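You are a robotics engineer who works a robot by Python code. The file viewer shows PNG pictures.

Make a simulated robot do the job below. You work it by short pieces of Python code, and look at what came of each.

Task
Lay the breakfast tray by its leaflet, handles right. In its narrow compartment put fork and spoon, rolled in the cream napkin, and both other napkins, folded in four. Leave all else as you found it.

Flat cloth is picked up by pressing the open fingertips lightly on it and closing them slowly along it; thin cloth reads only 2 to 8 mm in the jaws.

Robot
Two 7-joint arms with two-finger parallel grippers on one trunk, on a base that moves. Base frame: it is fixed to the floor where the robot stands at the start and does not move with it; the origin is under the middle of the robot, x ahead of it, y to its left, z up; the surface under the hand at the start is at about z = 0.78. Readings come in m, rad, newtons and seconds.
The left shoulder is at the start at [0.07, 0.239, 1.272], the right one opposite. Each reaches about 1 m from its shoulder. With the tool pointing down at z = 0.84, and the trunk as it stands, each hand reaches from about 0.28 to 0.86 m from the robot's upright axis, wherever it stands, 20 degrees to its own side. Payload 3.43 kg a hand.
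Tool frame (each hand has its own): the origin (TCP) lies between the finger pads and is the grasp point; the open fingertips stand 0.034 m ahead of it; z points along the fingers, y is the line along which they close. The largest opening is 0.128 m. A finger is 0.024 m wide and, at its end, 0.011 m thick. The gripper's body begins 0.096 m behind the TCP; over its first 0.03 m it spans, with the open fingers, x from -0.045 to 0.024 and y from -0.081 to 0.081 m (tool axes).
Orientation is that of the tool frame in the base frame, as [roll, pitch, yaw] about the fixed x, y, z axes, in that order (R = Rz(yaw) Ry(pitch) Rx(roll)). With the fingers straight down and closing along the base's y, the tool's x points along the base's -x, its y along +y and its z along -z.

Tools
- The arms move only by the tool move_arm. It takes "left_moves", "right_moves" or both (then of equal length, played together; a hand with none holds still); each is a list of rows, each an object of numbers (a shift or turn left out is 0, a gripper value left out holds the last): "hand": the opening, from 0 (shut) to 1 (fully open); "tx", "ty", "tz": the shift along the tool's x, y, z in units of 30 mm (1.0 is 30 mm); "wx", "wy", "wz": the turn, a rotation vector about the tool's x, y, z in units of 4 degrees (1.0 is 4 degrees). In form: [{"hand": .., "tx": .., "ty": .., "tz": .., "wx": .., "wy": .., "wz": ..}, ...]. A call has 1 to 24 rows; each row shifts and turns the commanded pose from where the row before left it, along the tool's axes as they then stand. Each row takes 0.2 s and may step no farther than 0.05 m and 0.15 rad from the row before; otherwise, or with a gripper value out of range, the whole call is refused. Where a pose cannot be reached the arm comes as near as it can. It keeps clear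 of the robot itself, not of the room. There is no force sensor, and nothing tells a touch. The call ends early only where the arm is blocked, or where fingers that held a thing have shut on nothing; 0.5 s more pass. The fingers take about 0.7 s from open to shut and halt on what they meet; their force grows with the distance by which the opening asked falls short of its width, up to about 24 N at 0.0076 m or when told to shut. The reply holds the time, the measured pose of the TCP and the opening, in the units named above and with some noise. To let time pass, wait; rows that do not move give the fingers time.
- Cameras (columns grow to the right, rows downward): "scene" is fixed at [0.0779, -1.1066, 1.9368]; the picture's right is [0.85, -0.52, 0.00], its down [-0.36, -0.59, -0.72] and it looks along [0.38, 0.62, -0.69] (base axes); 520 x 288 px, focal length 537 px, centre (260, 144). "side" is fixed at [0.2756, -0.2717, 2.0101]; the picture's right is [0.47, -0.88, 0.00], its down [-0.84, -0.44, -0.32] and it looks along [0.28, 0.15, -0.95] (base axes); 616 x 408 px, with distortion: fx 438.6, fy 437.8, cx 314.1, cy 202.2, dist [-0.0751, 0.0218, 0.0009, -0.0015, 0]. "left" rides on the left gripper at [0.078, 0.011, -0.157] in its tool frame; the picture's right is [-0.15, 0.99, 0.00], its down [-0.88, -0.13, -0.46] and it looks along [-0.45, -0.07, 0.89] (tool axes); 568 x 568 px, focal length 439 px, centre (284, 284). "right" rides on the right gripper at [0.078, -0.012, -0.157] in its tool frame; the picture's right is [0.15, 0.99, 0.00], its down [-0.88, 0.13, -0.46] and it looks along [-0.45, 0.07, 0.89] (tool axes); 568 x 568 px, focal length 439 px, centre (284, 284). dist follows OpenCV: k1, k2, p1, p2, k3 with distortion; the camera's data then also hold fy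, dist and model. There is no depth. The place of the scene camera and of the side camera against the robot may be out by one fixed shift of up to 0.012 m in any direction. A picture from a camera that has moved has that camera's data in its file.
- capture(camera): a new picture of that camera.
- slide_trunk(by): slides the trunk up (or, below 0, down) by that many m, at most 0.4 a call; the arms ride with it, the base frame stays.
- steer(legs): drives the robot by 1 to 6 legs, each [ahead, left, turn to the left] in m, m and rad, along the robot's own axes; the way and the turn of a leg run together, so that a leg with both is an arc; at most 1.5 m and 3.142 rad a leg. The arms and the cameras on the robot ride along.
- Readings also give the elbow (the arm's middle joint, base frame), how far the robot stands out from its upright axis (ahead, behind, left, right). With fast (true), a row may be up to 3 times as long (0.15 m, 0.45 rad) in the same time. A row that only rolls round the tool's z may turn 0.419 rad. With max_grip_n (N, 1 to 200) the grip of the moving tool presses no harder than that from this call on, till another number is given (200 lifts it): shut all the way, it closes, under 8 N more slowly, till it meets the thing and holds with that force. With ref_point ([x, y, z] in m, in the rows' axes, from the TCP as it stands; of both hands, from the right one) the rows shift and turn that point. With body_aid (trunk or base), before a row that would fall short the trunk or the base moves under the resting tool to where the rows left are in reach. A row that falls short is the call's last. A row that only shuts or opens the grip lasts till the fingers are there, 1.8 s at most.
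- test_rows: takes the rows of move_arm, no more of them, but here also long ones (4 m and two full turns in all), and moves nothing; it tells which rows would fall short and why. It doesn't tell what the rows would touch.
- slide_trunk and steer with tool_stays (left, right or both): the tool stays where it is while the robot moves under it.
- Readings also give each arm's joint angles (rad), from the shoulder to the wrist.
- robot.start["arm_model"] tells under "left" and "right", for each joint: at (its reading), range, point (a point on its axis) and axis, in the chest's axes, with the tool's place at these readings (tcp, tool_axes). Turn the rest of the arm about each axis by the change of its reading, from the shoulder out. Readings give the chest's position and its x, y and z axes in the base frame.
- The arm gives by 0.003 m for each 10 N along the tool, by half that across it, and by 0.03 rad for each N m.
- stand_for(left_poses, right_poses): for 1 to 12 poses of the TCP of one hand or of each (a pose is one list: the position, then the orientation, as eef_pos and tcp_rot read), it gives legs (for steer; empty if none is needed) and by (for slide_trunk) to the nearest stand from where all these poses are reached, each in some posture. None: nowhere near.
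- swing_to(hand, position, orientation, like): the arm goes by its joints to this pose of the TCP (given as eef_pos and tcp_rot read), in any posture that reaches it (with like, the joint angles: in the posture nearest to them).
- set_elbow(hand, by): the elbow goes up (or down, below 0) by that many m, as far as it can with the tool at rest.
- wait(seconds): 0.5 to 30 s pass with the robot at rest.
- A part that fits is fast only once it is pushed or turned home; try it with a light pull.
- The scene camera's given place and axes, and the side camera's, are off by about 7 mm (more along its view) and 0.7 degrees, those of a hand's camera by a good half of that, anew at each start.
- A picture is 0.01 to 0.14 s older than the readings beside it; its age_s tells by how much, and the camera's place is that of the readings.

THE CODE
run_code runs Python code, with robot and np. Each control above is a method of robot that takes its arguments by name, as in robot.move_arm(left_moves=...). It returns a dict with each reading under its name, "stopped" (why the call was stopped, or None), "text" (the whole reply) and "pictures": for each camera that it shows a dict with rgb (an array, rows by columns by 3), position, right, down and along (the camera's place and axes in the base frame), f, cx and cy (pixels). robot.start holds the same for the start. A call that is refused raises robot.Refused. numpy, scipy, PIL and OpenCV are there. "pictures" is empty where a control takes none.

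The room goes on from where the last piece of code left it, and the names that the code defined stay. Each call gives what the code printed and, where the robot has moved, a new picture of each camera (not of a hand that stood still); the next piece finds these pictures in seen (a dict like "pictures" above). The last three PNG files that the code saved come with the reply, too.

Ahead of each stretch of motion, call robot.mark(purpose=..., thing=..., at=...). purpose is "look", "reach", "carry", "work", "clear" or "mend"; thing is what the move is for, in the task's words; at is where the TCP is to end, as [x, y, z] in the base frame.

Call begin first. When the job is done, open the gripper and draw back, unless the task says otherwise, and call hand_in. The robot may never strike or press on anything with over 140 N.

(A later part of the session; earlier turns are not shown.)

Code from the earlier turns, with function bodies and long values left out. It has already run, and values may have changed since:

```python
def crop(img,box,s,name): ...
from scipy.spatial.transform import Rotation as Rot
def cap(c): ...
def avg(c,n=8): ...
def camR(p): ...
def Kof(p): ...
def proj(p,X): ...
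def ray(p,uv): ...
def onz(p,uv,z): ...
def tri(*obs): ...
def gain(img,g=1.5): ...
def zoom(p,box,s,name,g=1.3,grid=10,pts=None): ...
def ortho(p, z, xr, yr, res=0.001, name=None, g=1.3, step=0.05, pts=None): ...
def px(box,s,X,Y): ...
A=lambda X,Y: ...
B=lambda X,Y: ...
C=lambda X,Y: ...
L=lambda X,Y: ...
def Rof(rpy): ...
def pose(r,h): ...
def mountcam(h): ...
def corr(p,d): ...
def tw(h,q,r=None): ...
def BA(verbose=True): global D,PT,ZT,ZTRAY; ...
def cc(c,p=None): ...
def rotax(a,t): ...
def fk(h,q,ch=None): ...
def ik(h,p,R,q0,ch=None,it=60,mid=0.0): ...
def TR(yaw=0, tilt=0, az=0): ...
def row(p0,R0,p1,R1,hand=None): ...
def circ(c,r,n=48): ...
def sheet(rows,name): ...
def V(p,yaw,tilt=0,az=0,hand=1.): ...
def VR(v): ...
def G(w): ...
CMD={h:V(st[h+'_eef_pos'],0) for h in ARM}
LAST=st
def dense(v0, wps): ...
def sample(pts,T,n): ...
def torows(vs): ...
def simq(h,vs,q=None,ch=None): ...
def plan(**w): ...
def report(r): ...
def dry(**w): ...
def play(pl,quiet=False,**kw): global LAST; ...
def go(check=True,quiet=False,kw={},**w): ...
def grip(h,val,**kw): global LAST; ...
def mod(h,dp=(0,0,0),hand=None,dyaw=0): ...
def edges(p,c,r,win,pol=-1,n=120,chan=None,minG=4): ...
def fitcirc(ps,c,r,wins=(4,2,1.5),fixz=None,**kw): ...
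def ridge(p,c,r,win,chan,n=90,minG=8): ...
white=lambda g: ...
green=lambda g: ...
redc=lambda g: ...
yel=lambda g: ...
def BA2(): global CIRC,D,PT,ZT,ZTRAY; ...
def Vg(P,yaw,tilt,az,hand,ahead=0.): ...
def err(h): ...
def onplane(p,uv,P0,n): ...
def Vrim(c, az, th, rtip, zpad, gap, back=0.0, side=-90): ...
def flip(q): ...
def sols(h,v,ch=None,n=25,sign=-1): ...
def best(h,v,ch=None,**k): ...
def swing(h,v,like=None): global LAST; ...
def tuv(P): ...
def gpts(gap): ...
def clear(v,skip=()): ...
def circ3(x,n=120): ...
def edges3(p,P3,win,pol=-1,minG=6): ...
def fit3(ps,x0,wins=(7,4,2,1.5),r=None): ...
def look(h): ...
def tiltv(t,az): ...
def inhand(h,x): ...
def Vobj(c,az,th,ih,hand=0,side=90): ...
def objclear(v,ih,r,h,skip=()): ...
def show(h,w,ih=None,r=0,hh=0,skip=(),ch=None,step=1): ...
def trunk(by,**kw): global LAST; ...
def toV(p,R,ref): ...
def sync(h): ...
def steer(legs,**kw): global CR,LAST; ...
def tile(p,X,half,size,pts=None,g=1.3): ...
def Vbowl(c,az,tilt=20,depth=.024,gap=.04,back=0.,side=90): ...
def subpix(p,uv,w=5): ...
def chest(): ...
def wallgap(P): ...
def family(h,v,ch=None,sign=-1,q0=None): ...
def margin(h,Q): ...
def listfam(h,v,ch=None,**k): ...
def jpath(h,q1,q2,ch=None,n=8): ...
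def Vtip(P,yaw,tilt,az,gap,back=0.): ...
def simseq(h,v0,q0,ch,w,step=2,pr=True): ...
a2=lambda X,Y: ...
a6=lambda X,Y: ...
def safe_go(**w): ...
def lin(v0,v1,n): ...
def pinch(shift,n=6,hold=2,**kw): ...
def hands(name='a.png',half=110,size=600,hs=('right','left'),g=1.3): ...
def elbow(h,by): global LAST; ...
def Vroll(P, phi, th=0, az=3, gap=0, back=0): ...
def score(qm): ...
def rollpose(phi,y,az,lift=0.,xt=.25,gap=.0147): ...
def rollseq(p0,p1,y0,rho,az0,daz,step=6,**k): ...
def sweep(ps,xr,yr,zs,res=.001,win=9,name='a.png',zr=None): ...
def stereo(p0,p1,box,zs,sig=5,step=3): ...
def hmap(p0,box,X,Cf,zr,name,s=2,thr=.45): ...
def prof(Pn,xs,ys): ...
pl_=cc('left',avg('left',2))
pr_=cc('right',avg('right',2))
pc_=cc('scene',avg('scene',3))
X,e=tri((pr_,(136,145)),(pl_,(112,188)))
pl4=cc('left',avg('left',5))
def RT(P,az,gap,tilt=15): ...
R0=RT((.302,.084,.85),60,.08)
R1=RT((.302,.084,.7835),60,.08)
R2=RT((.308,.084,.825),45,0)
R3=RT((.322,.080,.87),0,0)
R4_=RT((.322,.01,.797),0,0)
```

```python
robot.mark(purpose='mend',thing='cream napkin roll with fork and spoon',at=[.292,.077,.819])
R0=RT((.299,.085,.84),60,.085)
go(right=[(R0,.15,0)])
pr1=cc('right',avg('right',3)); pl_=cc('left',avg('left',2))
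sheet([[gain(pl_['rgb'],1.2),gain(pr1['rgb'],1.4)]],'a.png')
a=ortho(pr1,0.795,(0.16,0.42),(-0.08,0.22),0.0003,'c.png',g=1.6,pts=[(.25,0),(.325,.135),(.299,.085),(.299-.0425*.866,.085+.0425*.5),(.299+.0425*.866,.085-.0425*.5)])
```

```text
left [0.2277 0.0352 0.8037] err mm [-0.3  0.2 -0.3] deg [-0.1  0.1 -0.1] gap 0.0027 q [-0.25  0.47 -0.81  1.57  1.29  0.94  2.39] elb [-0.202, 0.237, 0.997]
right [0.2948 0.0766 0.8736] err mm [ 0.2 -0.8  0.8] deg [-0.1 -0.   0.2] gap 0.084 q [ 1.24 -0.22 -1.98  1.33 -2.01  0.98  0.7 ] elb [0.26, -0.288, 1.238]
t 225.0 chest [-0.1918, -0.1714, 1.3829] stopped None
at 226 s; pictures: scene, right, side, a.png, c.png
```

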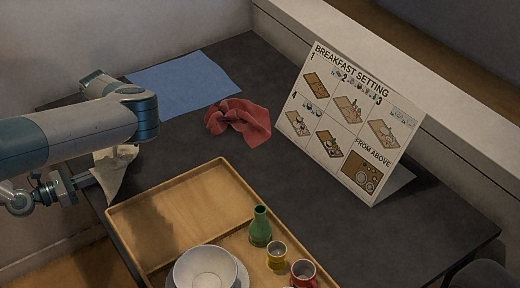

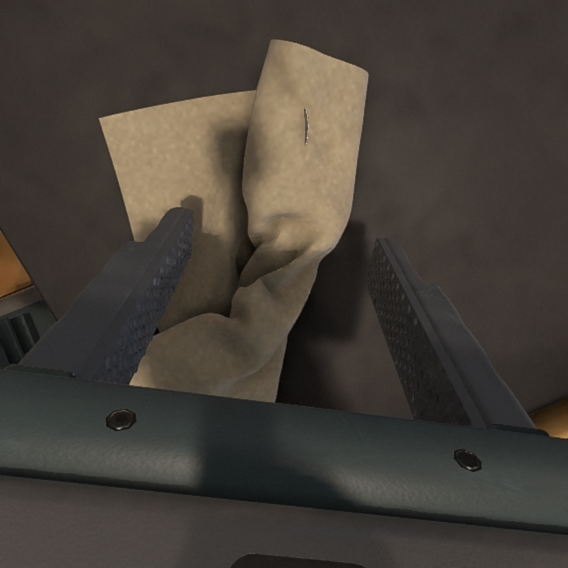

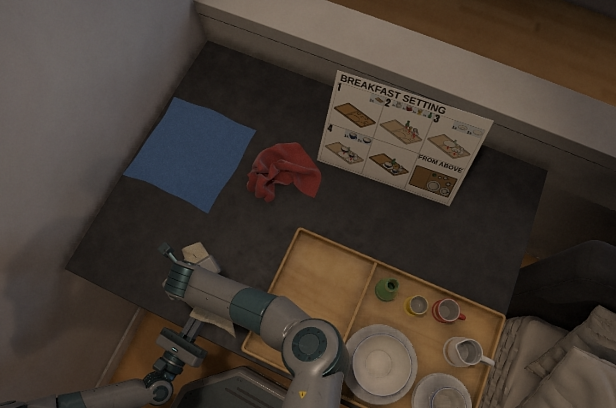

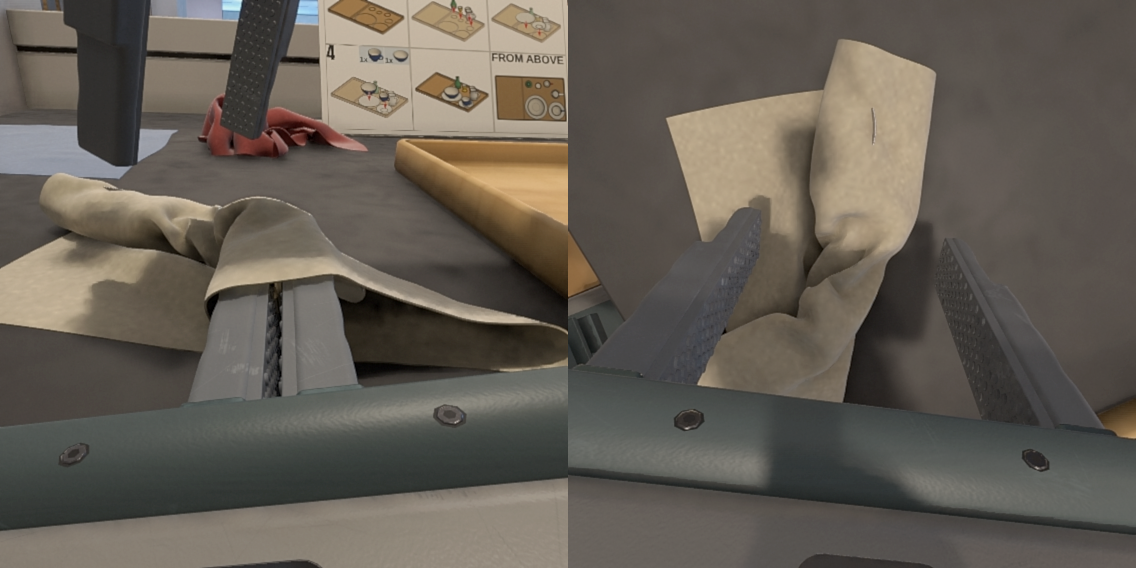

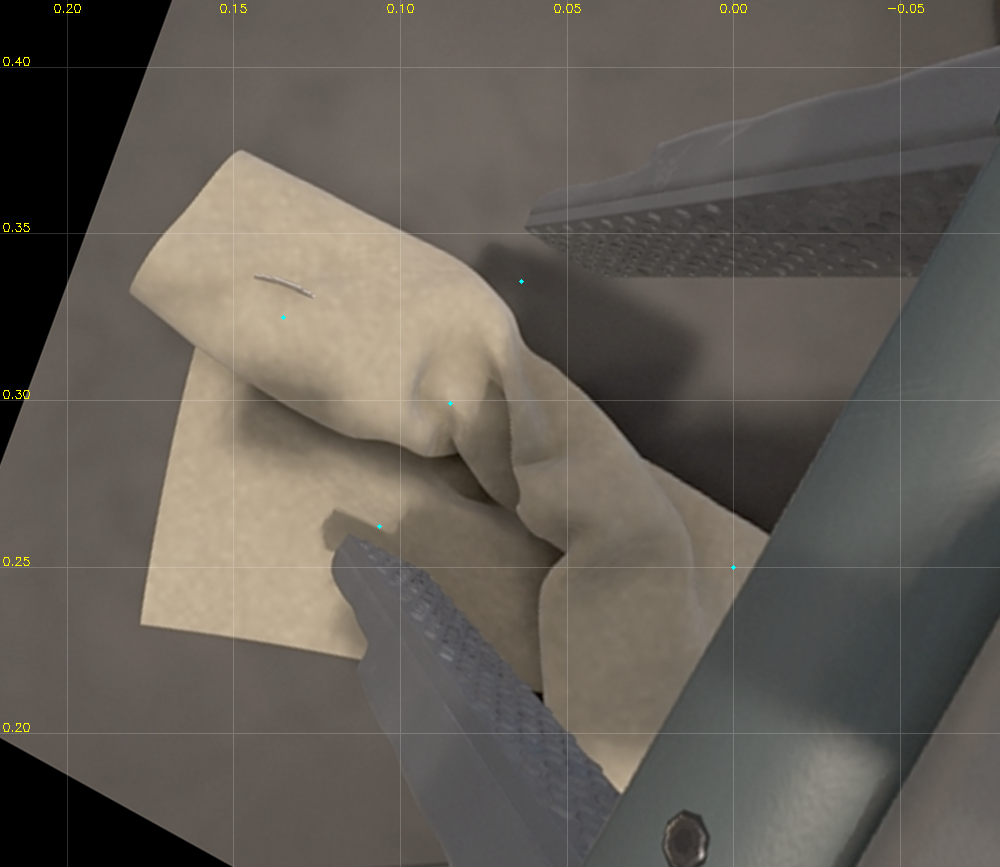

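```python
R1=RT((.301,.080,.7862),60,.072)
go(right=[(R1,.1,0)],quiet=True)
grip('right',0,max_grip_n=15)
pr1=cc('right',avg('right',3)); pl_=cc('left',avg('left',2))
sheet([[gain(pl_['rgb'],1.2),gain(pr1['rgb'],1.4)]],'a.png'); report(LAST)
```

```text
gap 0.0103 None
left [0.228  0.0352 0.8038] err mm [ 0.   0.2 -0.2] deg [-0.1  0.1 -0.1] gap 0.0027 q [-0.25  0.47 -0.81  1.57  1.29  0.94  2.39] elb [-0.201, 0.237, 0.996]
right [0.2963 0.0714 0.8212] err mm [-0.3 -1.   2.2] deg [ 0.  0. -0.] gap 0.0103 q [ 1.15 -0.23 -2.02  1.21 -2.04  0.91  0.65] elb [0.244, -0.284, 1.203]
t 230.5 chest [-0.1923, -0.172, 1.3829] stopped None
at 231 s; pictures: scene, right, side, a.png
```

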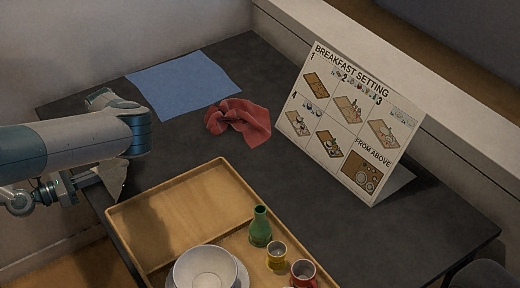

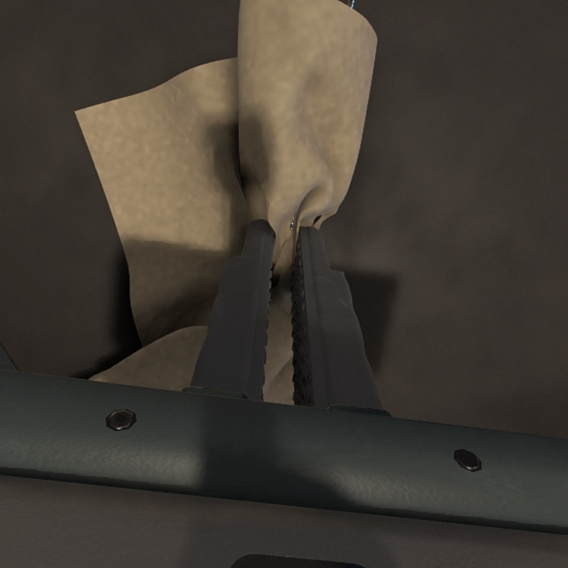

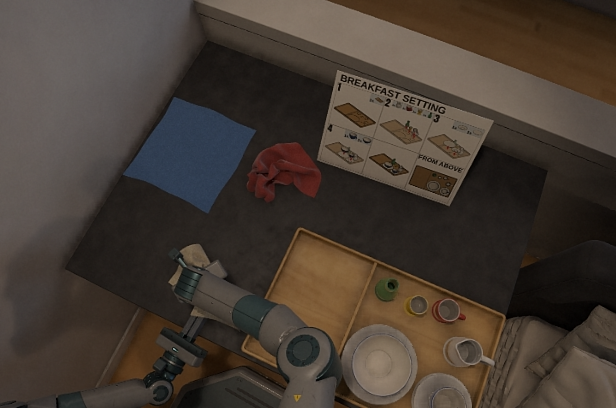

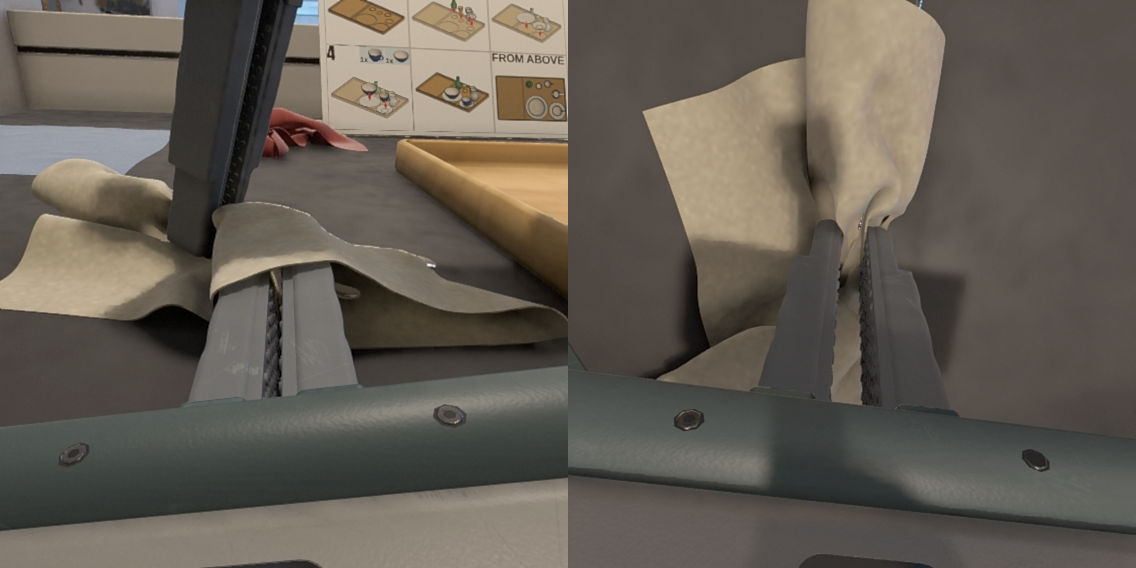

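```python
pl4=cc('left',avg('left',4)); pc_=cc('scene',avg('scene',4)); ps_=cc('side',avg('side',4))
zoom(pl4,(190,180,568,370),3.8,'a.png',grid=20,g=1.5)
zoom(pr1,(200,0,420,300),3.4,'b.png',grid=20,g=1.7)
sheet([[tile(pc_,[.26,0.02,.79],45,600,g=1.5),tile(ps_,[.28,0.04,.79],60,600,g=1.8)]],'c.png')
for uv in [(358,295),(434,265)]:
    for z in (.785,.795,.805,.815): print(uv,z,onz(pl4,uv,z).round(4))
print(onz(pr1,(352,3),.79))
```

```text
(358, 295) 0.785 [ 0.2525 -0.0019  0.785 ]
(358, 295) 0.795 [0.2336 0.0023 0.795 ]
(358, 295) 0.805 [0.2147 0.0064 0.805 ]
(358, 295) 0.815 [0.1958 0.0105 0.815 ]
(434, 265) 0.785 [ 0.29   -0.0488  0.785 ]
(434, 265) 0.795 [ 0.2671 -0.0397  0.795 ]
(434, 265) 0.805 [ 0.2442 -0.0306  0.805 ]
(434, 265) 0.815 [ 0.2213 -0.0215  0.815 ]
[0.36597451 0.16388695 0.79      ]
at 231 s; pictures: a.png, b.png, c.png
```

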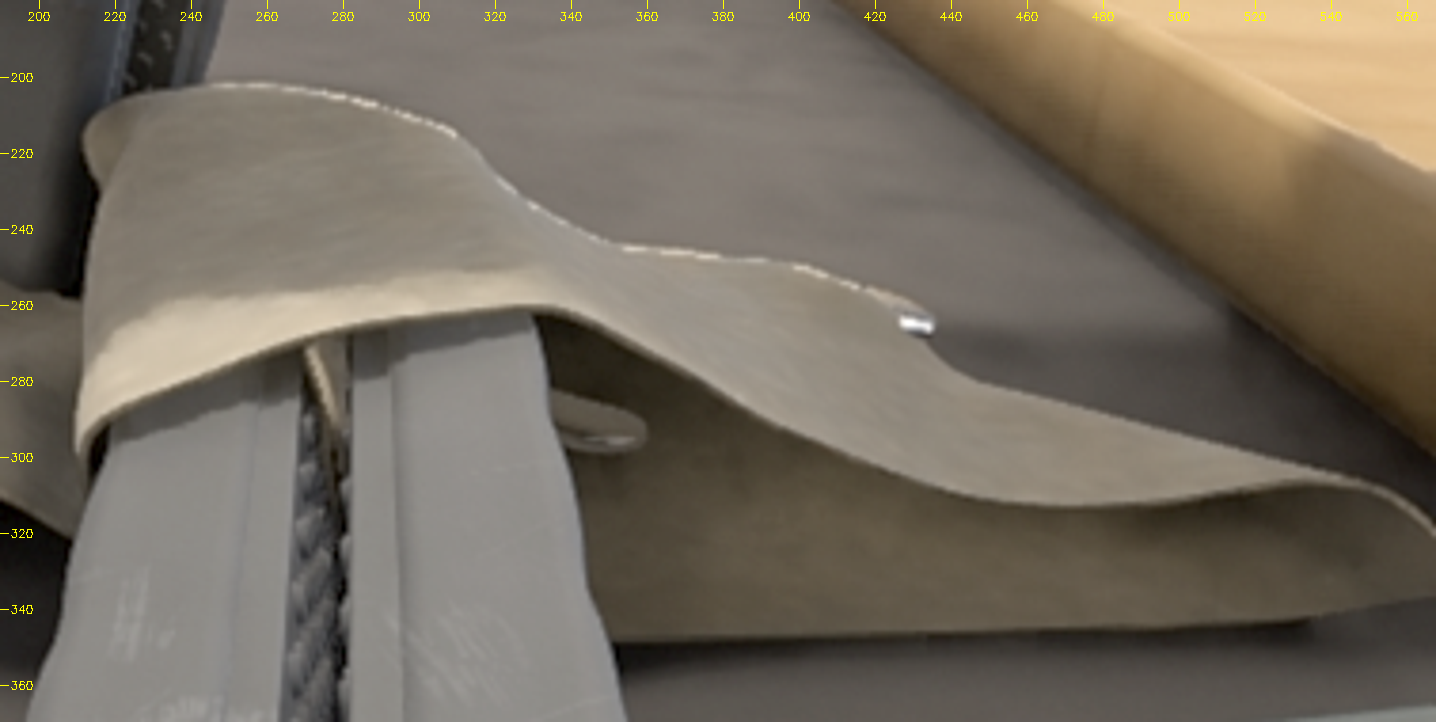

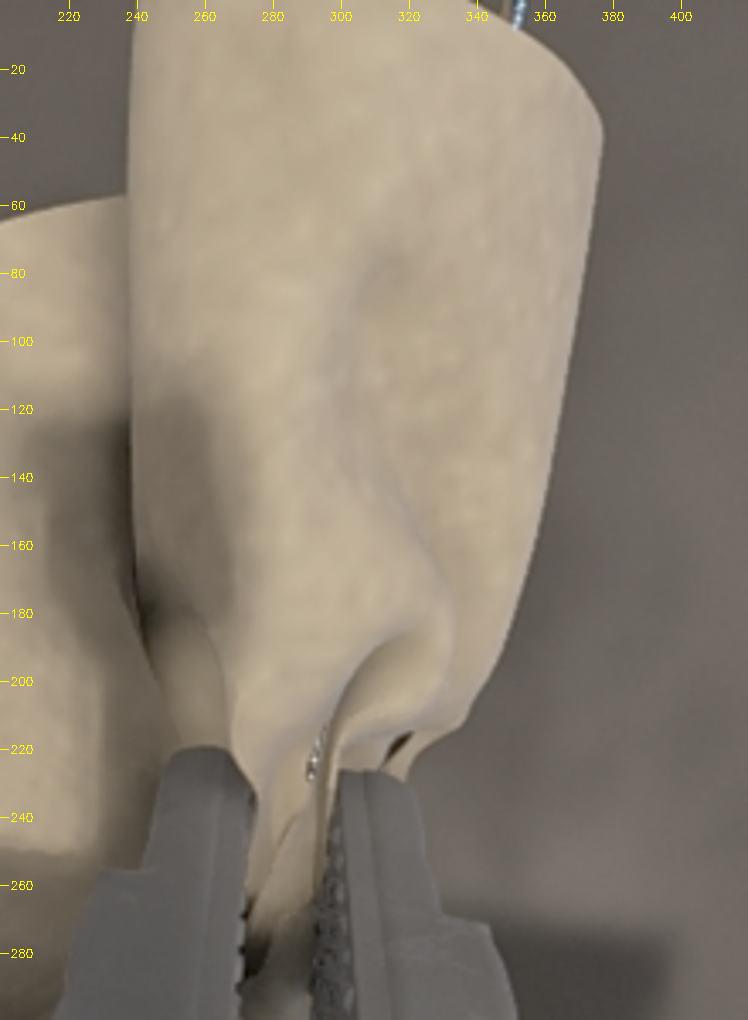

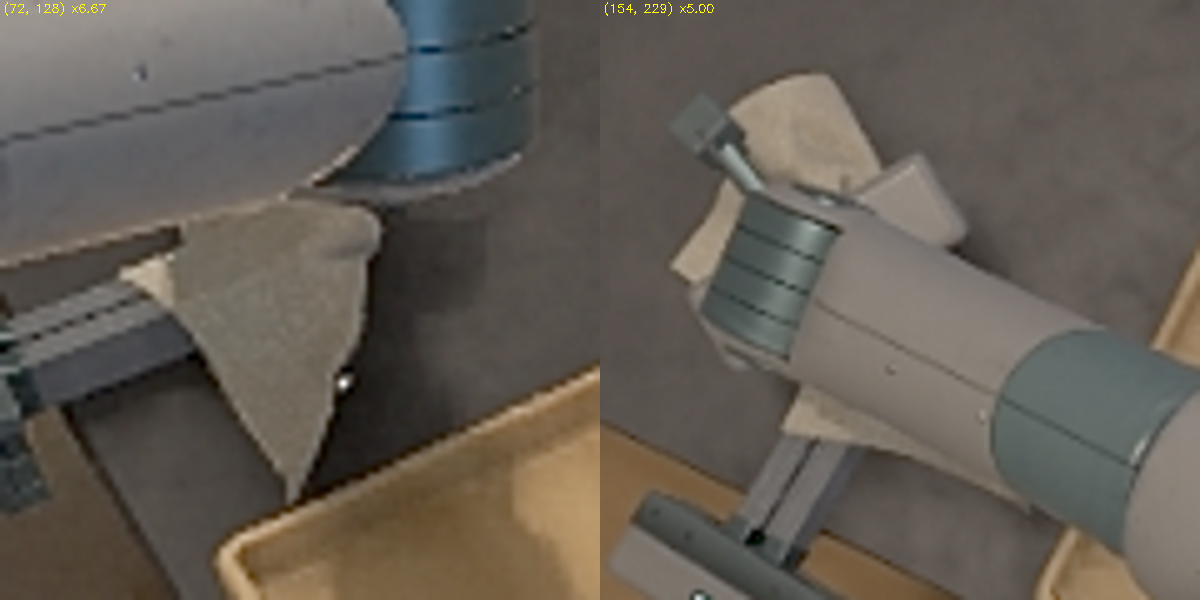

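```python
robot.mark(purpose='mend',thing='cream napkin roll with fork and spoon',at=[.304,.078,.90])
Ra=RT((.302,.078,.815),52,0); Rb=RT((.312,.078,.872),0,0)
La=Vroll((.262,.044,.845),370,0,0); Lb=Vroll((.262,.088,.902),370,0,0)
n1,n2=3,9
pl={'right':np.vstack([lin(CMD['right'],Ra,n1),lin(Ra,Rb,n2)[1:]]),'left':np.vstack([lin(CMD['left'],La,n1),lin(La,Lb,n2)[1:]])}
print(robot.test_rows(**{h+'_moves':torows(vs) for h,vs in pl.items()})['text'][:200])
Q,E,EL=simq('left',pl['left']); print(Q[-1].round(2),E.max(),wallgap(EL).min())
play(pl)
pr1=cc('right',avg('right',3)); pl_=cc('left',avg('left',2)); pc_=cc('scene',avg('scene',3)); ps_=cc('side',avg('side',3))
sheet([[gain(pl_['rgb'],1.3),gain(pr1['rgb'],1.5)]],'a.png')
sheet([[tile(pc_,[.29,0.08,.85],55,600,g=1.5),tile(ps_,[.29,0.08,.85],70,600,g=1.8)]],'c.png')
```

```text
every row is in reach
[-0.36  0.63 -0.68  1.93  1.5   0.85  2.18] 0.00015718480079703563 0.15497513376229355
left [0.2279 0.0882 0.9015] err mm [-0.1  0.2 -0.5] deg [-0.  -0.3 -0.2] gap 0.0027 q [-0.37  0.63 -0.67  1.93  1.48  0.85  2.19] elb [-0.231, 0.303, 1.04]
right [0.3031 0.0765 0.9056] err mm [-0.1 -1.5  0.8] deg [ 0.1 -0.   0. ] gap 0.0099 q [ 1.19 -0.31 -1.85  1.27 -2.15  1.36  1.74] elb [0.242, -0.252, 1.227]
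t 233.5 chest [-0.1919, -0.171, 1.3824] stopped None
at 235 s; pictures: scene, right, left, side, a.png, c.png
```

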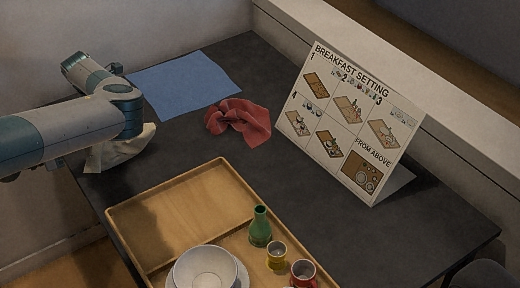

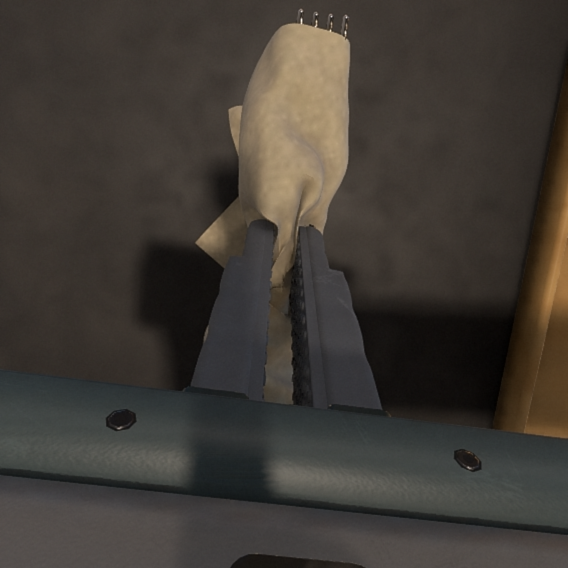

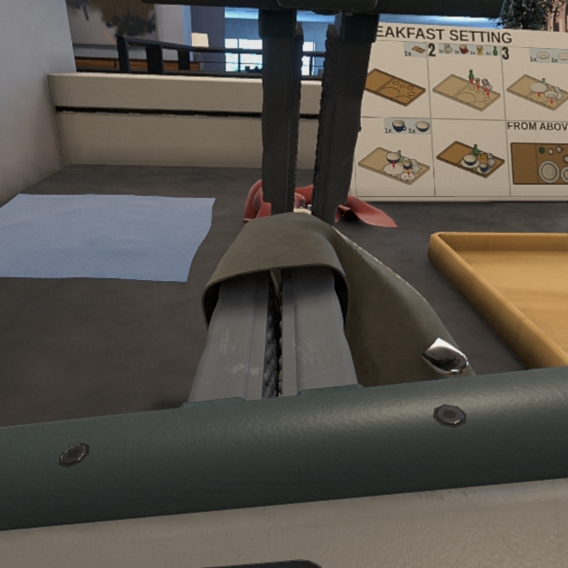

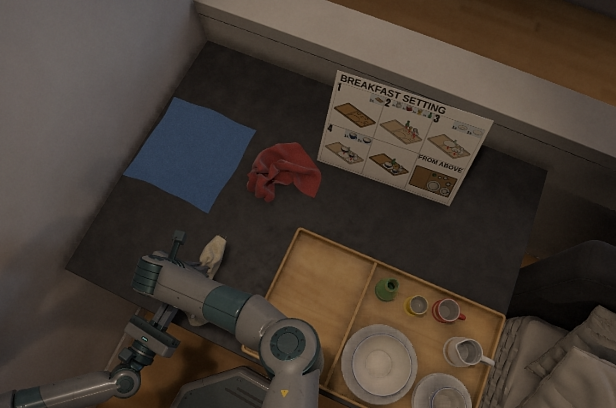

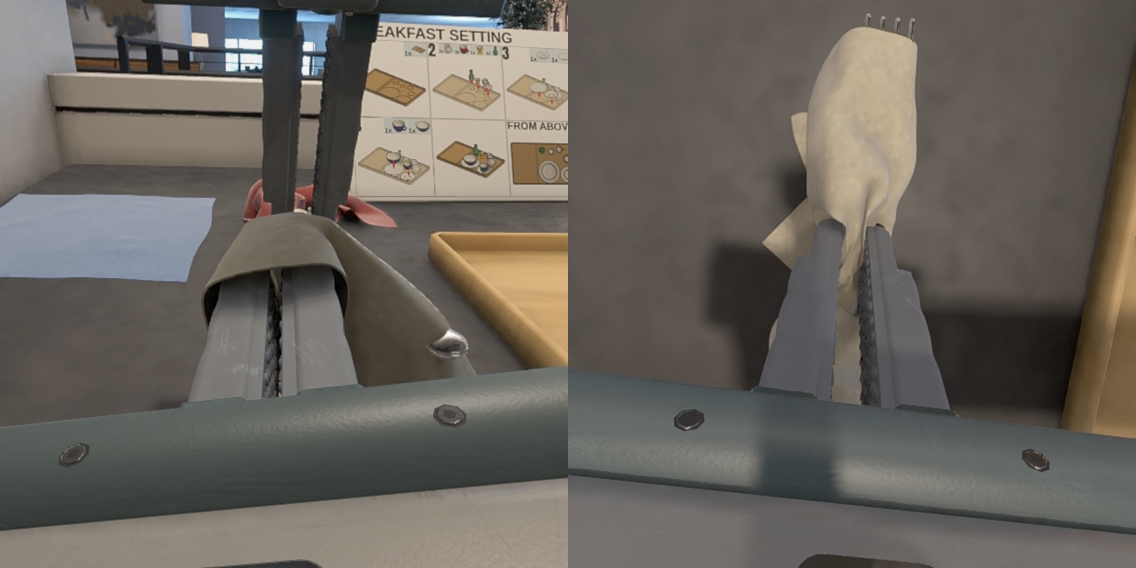

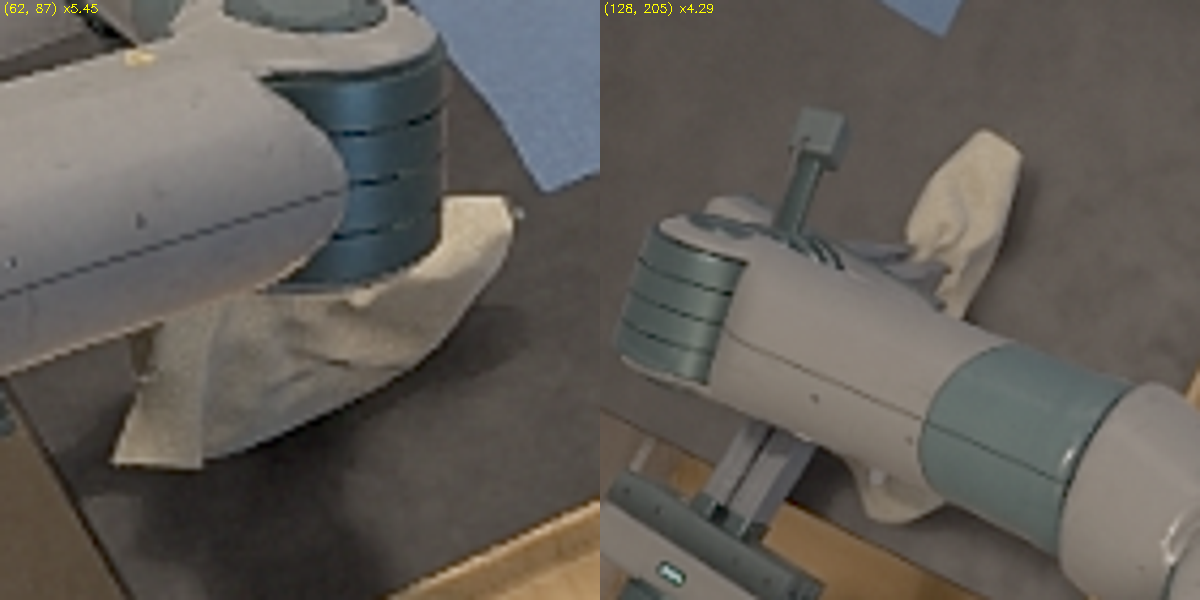

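```python
pl4=cc('left',avg('left',4)); pr4=cc('right',avg('right',4)); ps_=cc('side',avg('side',6)); pc_=cc('scene',avg('scene',6))
zoom(pl4,(300,200,500,390),5.5,'a.png',grid=20,g=1.8)
zoom(pr4,(180,0,400,300),3.4,'b.png',grid=20,g=1.7)
sheet([[tile(pc_,[.27,0.06,.85],40,700,g=1.7),tile(ps_,[.22,0.05,.86],30,700,g=2)]],'c.png')
print(tri((pl4,(448,347)),(ps_,(192.8,316.4))))
print(tri((pr4,(346,17)),(pc_,(157.2,126.3))))
```

```text
(array([0.19768293, 0.02756913, 0.89132138]), [array([6.4, 3.2]), array([-0.4, -0.8])])
(array([0.41292724, 0.06439295, 0.87049104]), [array([-0.8,  4.5]), array([ 0.5, -0.3])])
at 239 s; pictures: a.png, b.png, c.png
```

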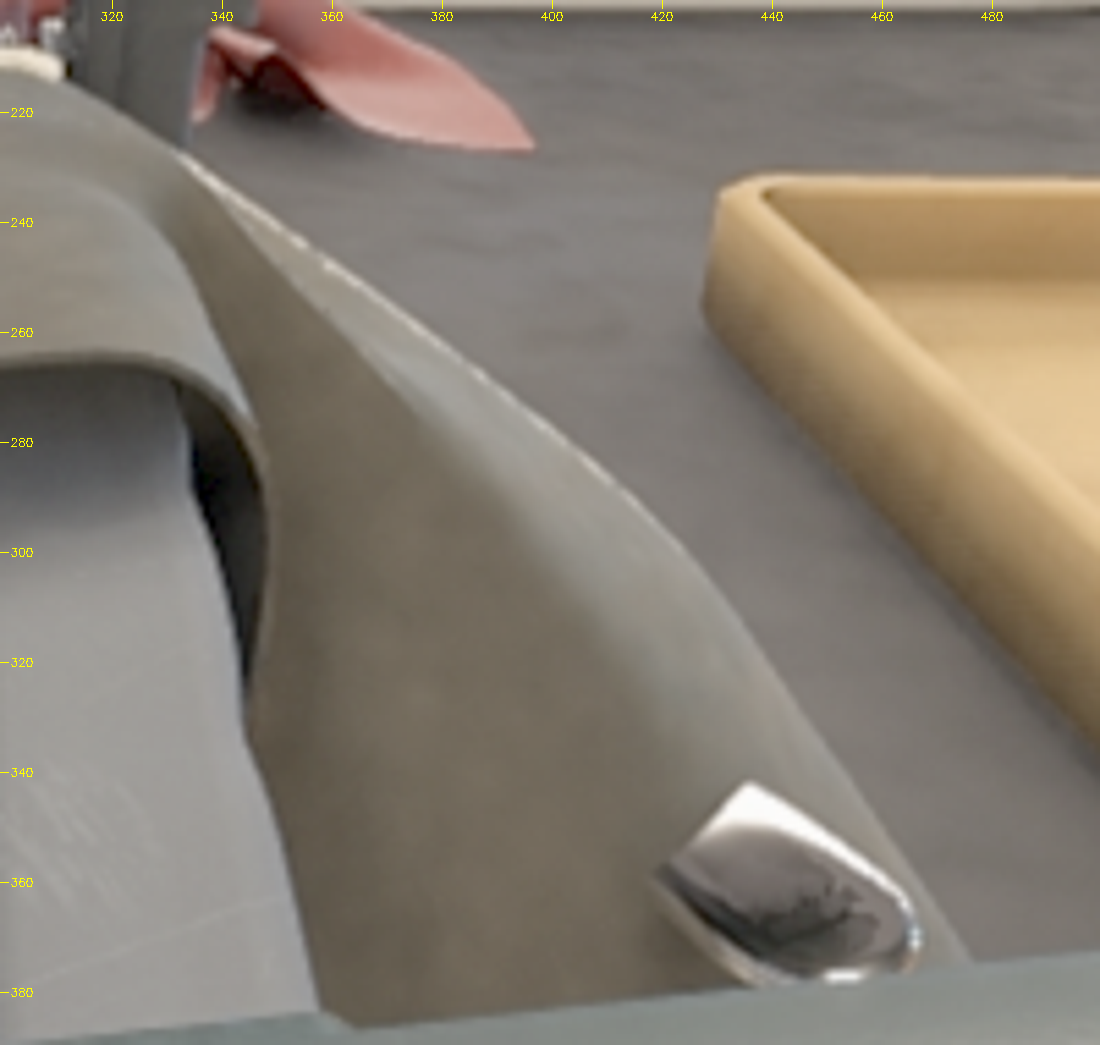

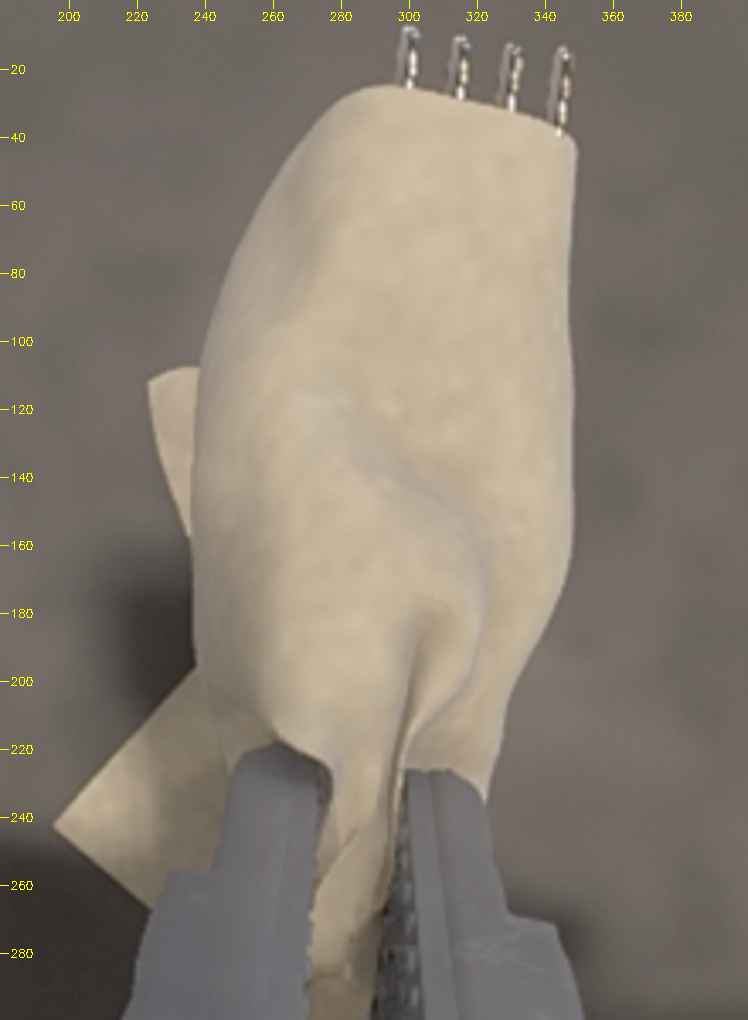

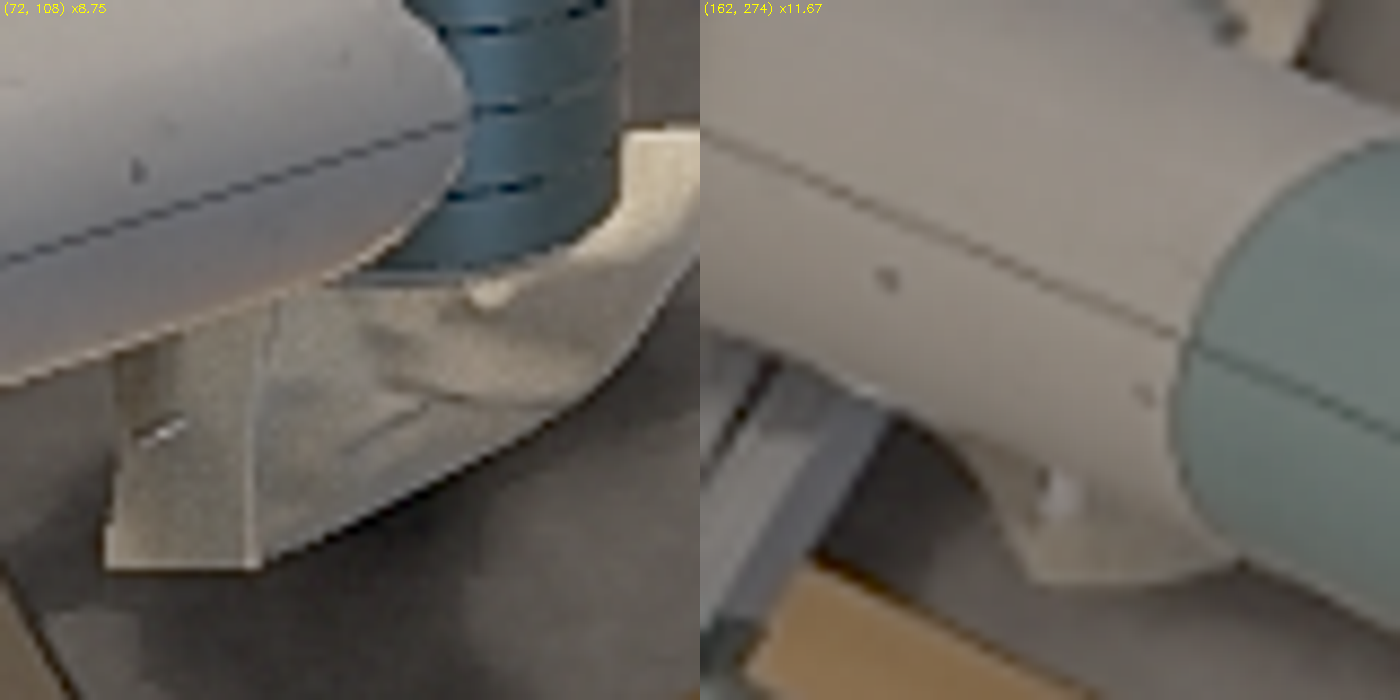

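```python
robot.mark(purpose='mend',thing='cream napkin roll with fork and spoon',at=[.304,.005,.828])
Rc=RT((.312,.005,.796),0,0); Lc=Vroll((.262,.012,.822),370,0,0)
Rm=RT((.312,.052,.83),0,0); Lm=Vroll((.262,.061,.858),370,0,0)
pl={'right':np.vstack([lin(CMD['right'],Rm,4),lin(Rm,Rc,5)[1:]]),'left':np.vstack([lin(CMD['left'],Lm,4),lin(Lm,Lc,5)[1:]])}
print(robot.test_rows(**{h+'_moves':torows(vs) for h,vs in pl.items()})['text'][:200])
play(pl)
def views(X=(.29,0.02,.8),hl=55,hs=70,gl=1.3,gr=1.5):
    global pr1,pl_,pc_,ps_
    pr1=cc('right',avg('right',2)); pl_=cc('left',avg('left',2)); pc_=cc('scene',avg('scene',3)); ps_=cc('side',avg('side',3))
    sheet([[gain(pl_['rgb'],gl),gain(pr1['rgb'],gr)],[tile(pc_,X,hl,568,g=1.5),tile(ps_,X,hs,568,g=1.8)]],'a.png')
views()
```

```text
every row is in reach
left [0.2278 0.0121 0.8225] err mm [-0.2  0.1  0.5] deg [-0.2  0.2 -0.1] gap 0.0027 q [-0.27  0.44 -0.8   1.64  1.32  0.91  2.3 ] elb [-0.21, 0.226, 0.993]
right [0.3031 0.0041 0.8295] err mm [-0.1 -0.9  0.7] deg [-0.  -0.1  0.3] gap 0.0103 q [ 1.12 -0.17 -1.95  1.35 -2.25  1.25  1.78] elb [0.245, -0.309, 1.19]
t 240.8 chest [-0.1918, -0.1721, 1.3825] stopped None
at 241 s; pictures: scene, right, left, side, a.png
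```

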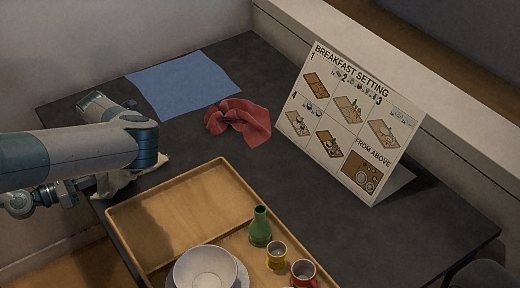

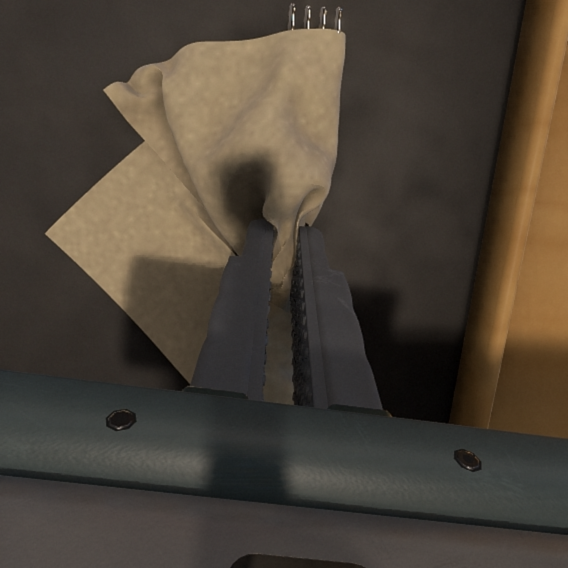

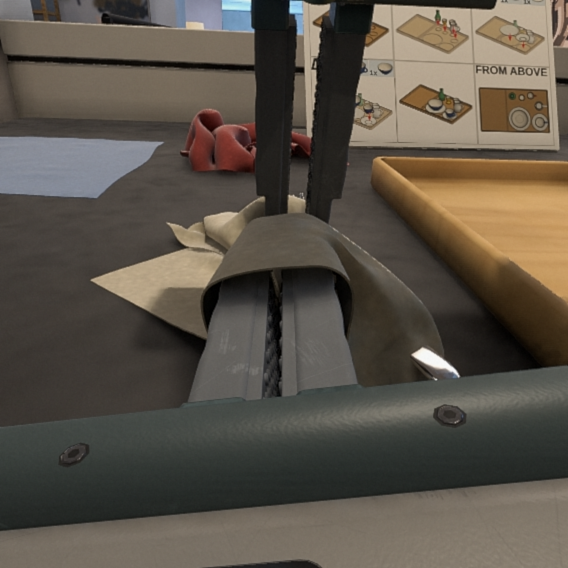

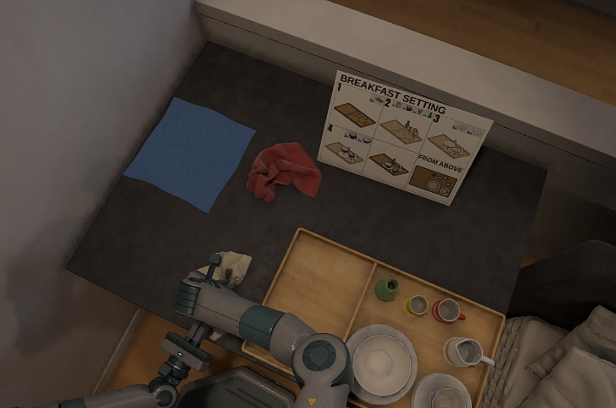

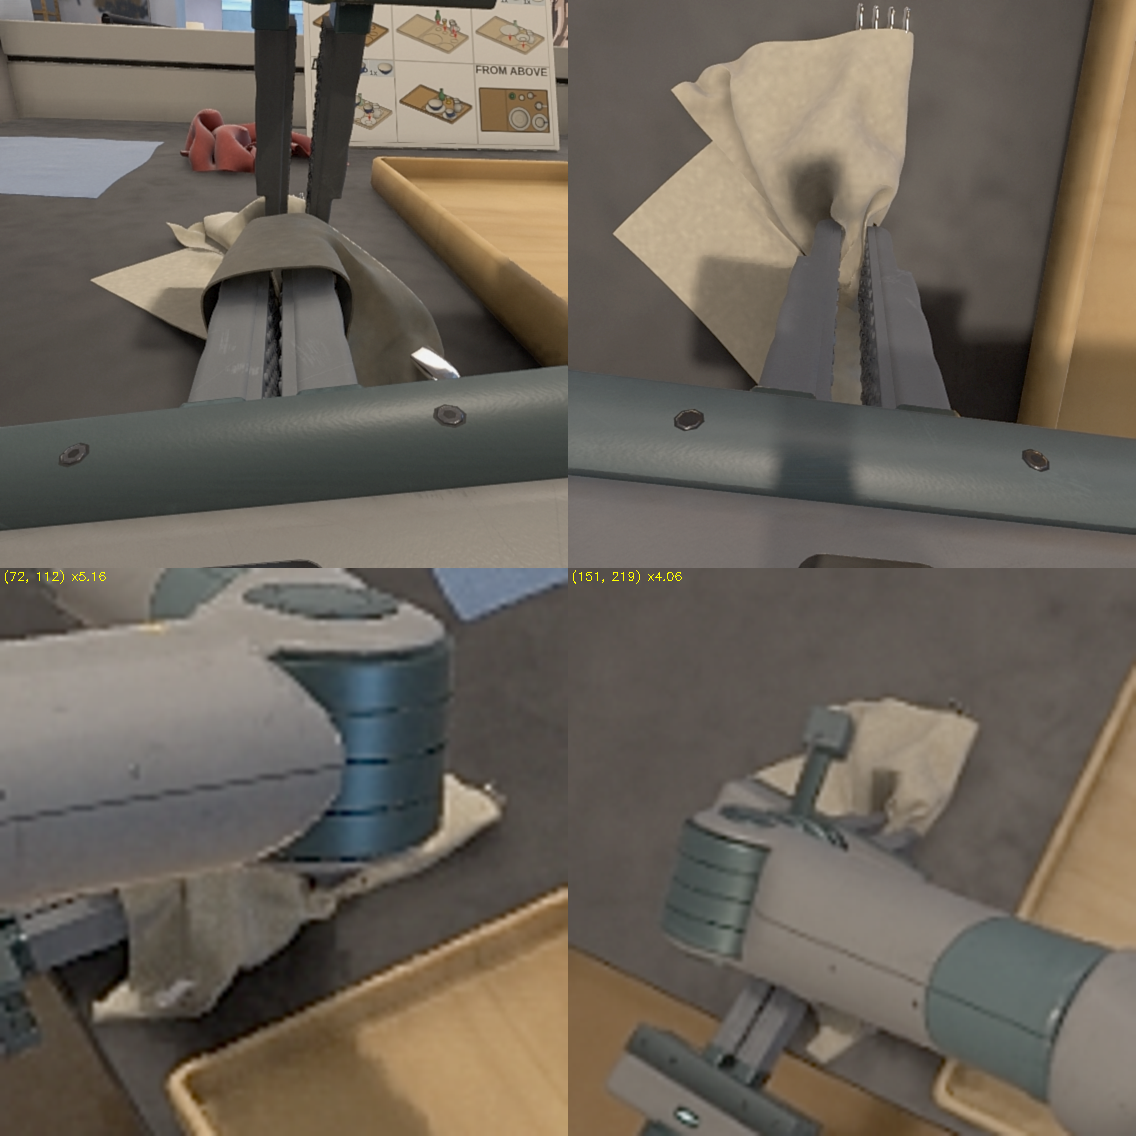

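```python
for nm,uv in [('far inner',(104,88)),('A',(45,235))]: print(nm,onz(pr1,uv,.781).round(4))
print(tri((pr1,(104,88)),(pl_,(167,223))),tri((pr1,(45,235)),(pl_,(91,280))))
print('B',onz(pc_,(72+95/5.16,112+(1018-568)/5.16),.78),onz(ps_,(151+(820-568)/4.06,219+(1063-568)/4.06),.78))
print('spoon end',tri((pl_,(435,362)),(pc_,(72+175/5.16,112+(992-568)/5.16))))
# emulate base at y=+0.05 by shifting the left hand to the right
dy=-.22
seq=[(Vroll((.262,.012,.97),200,0,0),.2,0),(Vroll((.262,.107+dy,.822),200,0,0),.2,0),(Vroll((.25,.06+dy,.90),100,20,-10),.2,0),(Vroll((.24,-.04+dy,.80),0,40,-20),.2,0)]
simseq('left',CMD['left'],LAST['left_joint angles'],chest(),seq,step=4)
dry(left=seq)
```

```text
far inner [0.3716 0.0958 0.781 ]
A [0.2995 0.1193 0.781 ]
(array([0.36989277, 0.09094993, 0.79297283]), [array([1.1, 0.1]), array([-0.6, -0.2])]) (array([0.29977304, 0.11853944, 0.78189106]), [array([ 0.7, -0.1]), array([-0.6, -0.2])])
B [ 0.16165796 -0.02616239  0.78      ] [ 0.1604045  -0.02786992  0.78      ]
spoon end (array([ 0.20402105, -0.04754059,  0.80084745]), [array([3.3, 4.8]), array([ 0.3, -0.7])])
[0.23 0.01 0.82] [-0.26  0.43 -0.8   1.63  1.32  0.91  2.3 ] 0.0 elb [-0.21  0.23  0.99] wall 0.24
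[0.23 0.01 0.85] [-0.32  0.42 -0.71  1.74  1.33  0.83  1.64] 0.0 elb [-0.23  0.22  0.99] wall 0.24
[0.23 0.01 0.88] [-0.38  0.39 -0.62  1.84  1.35  0.74  0.98] 0.0 elb [-0.25  0.21  1.  ] wall 0.24
[0.23 0.01 0.91] [-0.44  0.35 -0.53  1.94  1.37  0.64  0.31] 0.0 elb [-0.28  0.2   1.  ] wall 0.26
[0.23 0.01 0.94] [-0.49  0.29 -0.44  2.04  1.42  0.52 -0.37] 0.0 elb [-0.3   0.18  1.  ] wall 0.28
[0.23 0.01 0.97] [-0.53  0.22 -0.36  2.13  1.52  0.42 -1.11] 0.0 elb [-0.32  0.15  1.  ] wall 0.31
[ 0.23 -0.08  0.87] [-0.39  0.15 -0.59  1.73  1.14  0.66 -0.82] 0.0 elb [-0.27  0.11  0.98] wall 0.35
[ 0.23 -0.12  0.84] [-0.41  0.02 -0.55  1.66  1.08  0.57 -1.19] 0.0 elb [-0.27  0.06  0.98] wall 0.4
[ 0.22 -0.13  0.87] [-0.56 -0.22 -0.29  1.85  1.03  0.13 -1.92] 0.0 elb [-0.32 -0.04  1.01] wall 0.49
[ 0.22 -0.15  0.9 ] [-0.63 -0.38 -0.21  2.01  0.24 -0.19 -1.82] 0.0 elb [-0.33 -0.1   1.04] wall 0.55
[ 0.22 -0.17  0.9 ] [-0.61 -0.37 -0.28  2.06 -0.1  -0.37 -2.06] 0.0 elb [-0.33 -0.09  1.04] wall 0.55
[ 0.22 -0.2   0.87] [-0.54 -0.3  -0.38  2.   -0.36 -0.5  -2.32] 0.0 elb [-0.31 -0.07  1.02] wall 0.53
[ 0.22 -0.23  0.84] [-0.43 -0.19 -0.52  1.93 -0.5  -0.69 -2.58] 0.0 elb [-0.27 -0.03  0.99] wall 0.49
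[ 0.22 -0.25  0.82] [-0.31 -0.1  -0.66  1.87 -0.52 -0.83 -2.81] 0.0 elb [-0.23  0.01  0.97] wall 0.45
left rows 51 ik err 0.0001 qend [-0.31 -0.1  -0.66  1.87 -0.52 -0.83 -2.81] elbow [-0.23  0.01  0.97] elb y -0.1 0.23 z 0.97
left hand would fall short: row 21, 22, 23, 24 (row 21: the arm would meet the other arm; short by 0.031 m and 0.454 rad; another posture of the arm reaches the last pose; with body_aid the robot looks for a place from which the rows are in reach)
at 241 s; pictures: scene, side
```

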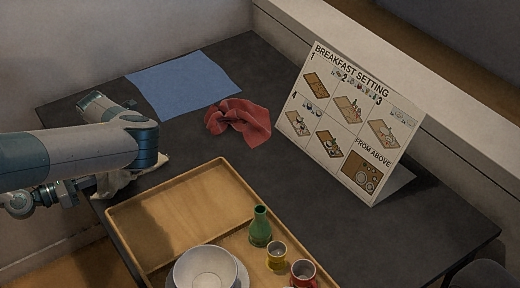

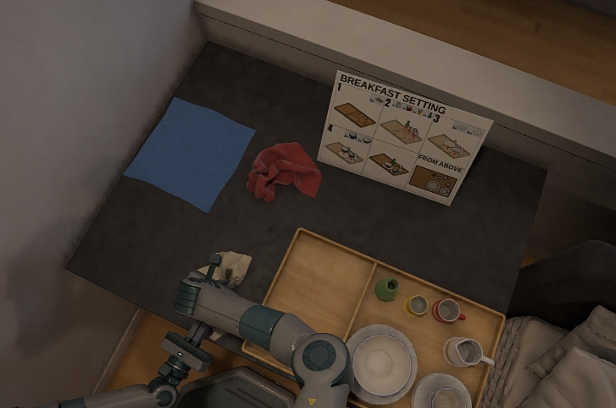

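```python
robot.mark(purpose='mend',thing='cream napkin with fork and spoon',at=[.315,.06,.822])
Rw=[RT((.305,.02,.85),5,0),RT((.275,.095,.89),50,0),RT((.295,.082,.83),52,0),RT((.320,.066,.790),52,0)]
Lw=[Vroll((.255,.024,.876),370,5,0),Vroll((.237,.058,.912),370,20,0),Vroll((.257,.043,.85),370,25,0),Vroll((.282,.027,.810),370,27,0)]
ns=[3,7,3,4]
def chain(v0,ws,ns):
    out=[v0[None]]; 
    for w,n in zip(ws,ns): out.append(lin(v0,w,n)[1:]); v0=w
    return np.vstack(out)
def smooth(vs,k=1):
    vs=vs.copy()
    for _ in range(k): vs[1:-1]=(vs[:-2]+2*vs[1:-1]+vs[2:])/4
    return vs
def chk(pl):
    n=len(next(iter(pl.values())))-1; idx=np.unique(np.linspace(0,n,min(n,24)+1).round().astype(int))
    t=robot.test_rows(**{h+'_moves':torows(vs[idx]) for h,vs in pl.items()})['text']; print(t[:400])
    ok=t.startswith('every')
    for h,vs in pl.items():
        Q,E,EL=simq(h,vs); R=[VR(v) for v in vs]
        st=np.linalg.norm(np.diff(vs[:,:3],axis=0),axis=1).max(); an=max(np.linalg.norm(Rot.from_matrix(a.T@b).as_rotvec()) for a,b in zip(R[:-1],R[1:]))
        cl=min((clear(v) for v in vs),key=lambda c:c[1])
        print(h,'ik',E.max().round(4),'q',Q[-1].round(2),'dq',np.abs(np.diff(Q,axis=0)).max().round(2),'wall',wallgap(EL).min().round(3),'step',round(st,3),round(an,3),cl,'zb',min(clear(v)[5] for v in vs))
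        ok=ok and st<.05 and an<.15 and wallgap(EL).min()>.094
    return ok
pl={'right':smooth(chain(CMD['right'],Rw,ns)),'left':smooth(chain(CMD['left'],Lw,ns))}
print(chk(pl))
```

```text
every row is in reach
right ik 0.0 q [ 1.17 -0.22 -2.02  1.2  -2.05  0.92  0.78] dq 0.11 wall 0.769 step 0.022 0.112 ('rim3', 84.4, 'zf', 0.7948, 'zb', 0.9099) zb 0.9039
left ik 0.0002 q [-0.24  0.51 -0.7   1.98  2.32  0.83  1.45] dq 0.1 wall 0.159 step 0.022 0.037 ('rim3', 60.1, 'zf', 0.8069, 'zb', 0.7666) zb 0.7666
True
at 241 s; pictures: scene, side
```

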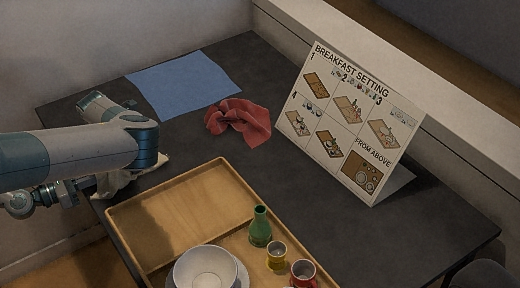

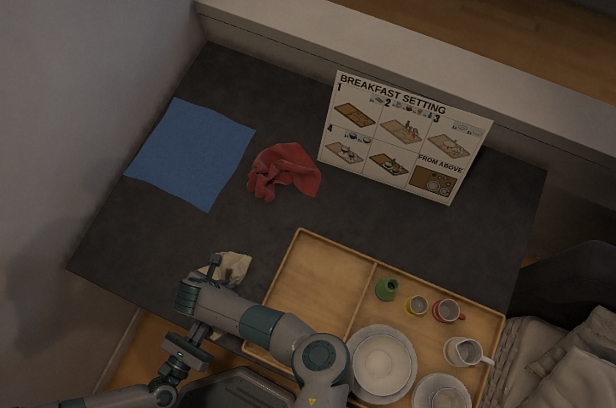

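```python
print([ (clear(v)[5]) for v in pl['left'][::3]],clear(pl['left'][-1]))
assert clear(pl['left'][-1])[5]>.79
play(pl)
views((.30,.05,.8))
```

```text
[0.7666, 0.8292, 0.8628, 0.8939, 0.8712, 0.8372] ('rim3', 68.2, 'zf', 0.7988, 'zb', 0.8196)
left [0.2514 0.0271 0.8256] err mm [-0.3  0.1  0.2] deg [-0.1  0.1  0.1] gap 0.0027 q [-0.24  0.52 -0.71  1.98  2.31  0.84  1.46] elb [-0.196, 0.258, 1.006]
right [0.3145 0.0584 0.8242] err mm [-0.1 -0.7  1.4] deg [ 0.   0.2 -0.2] gap 0.0067 q [ 1.16 -0.21 -2.01  1.22 -2.06  0.93  0.78] elb [0.248, -0.292, 1.206]
t 245.0 chest [-0.1919, -0.1716, 1.3829] stopped None
at 245 s; pictures: scene, right, left, side, a.png
```

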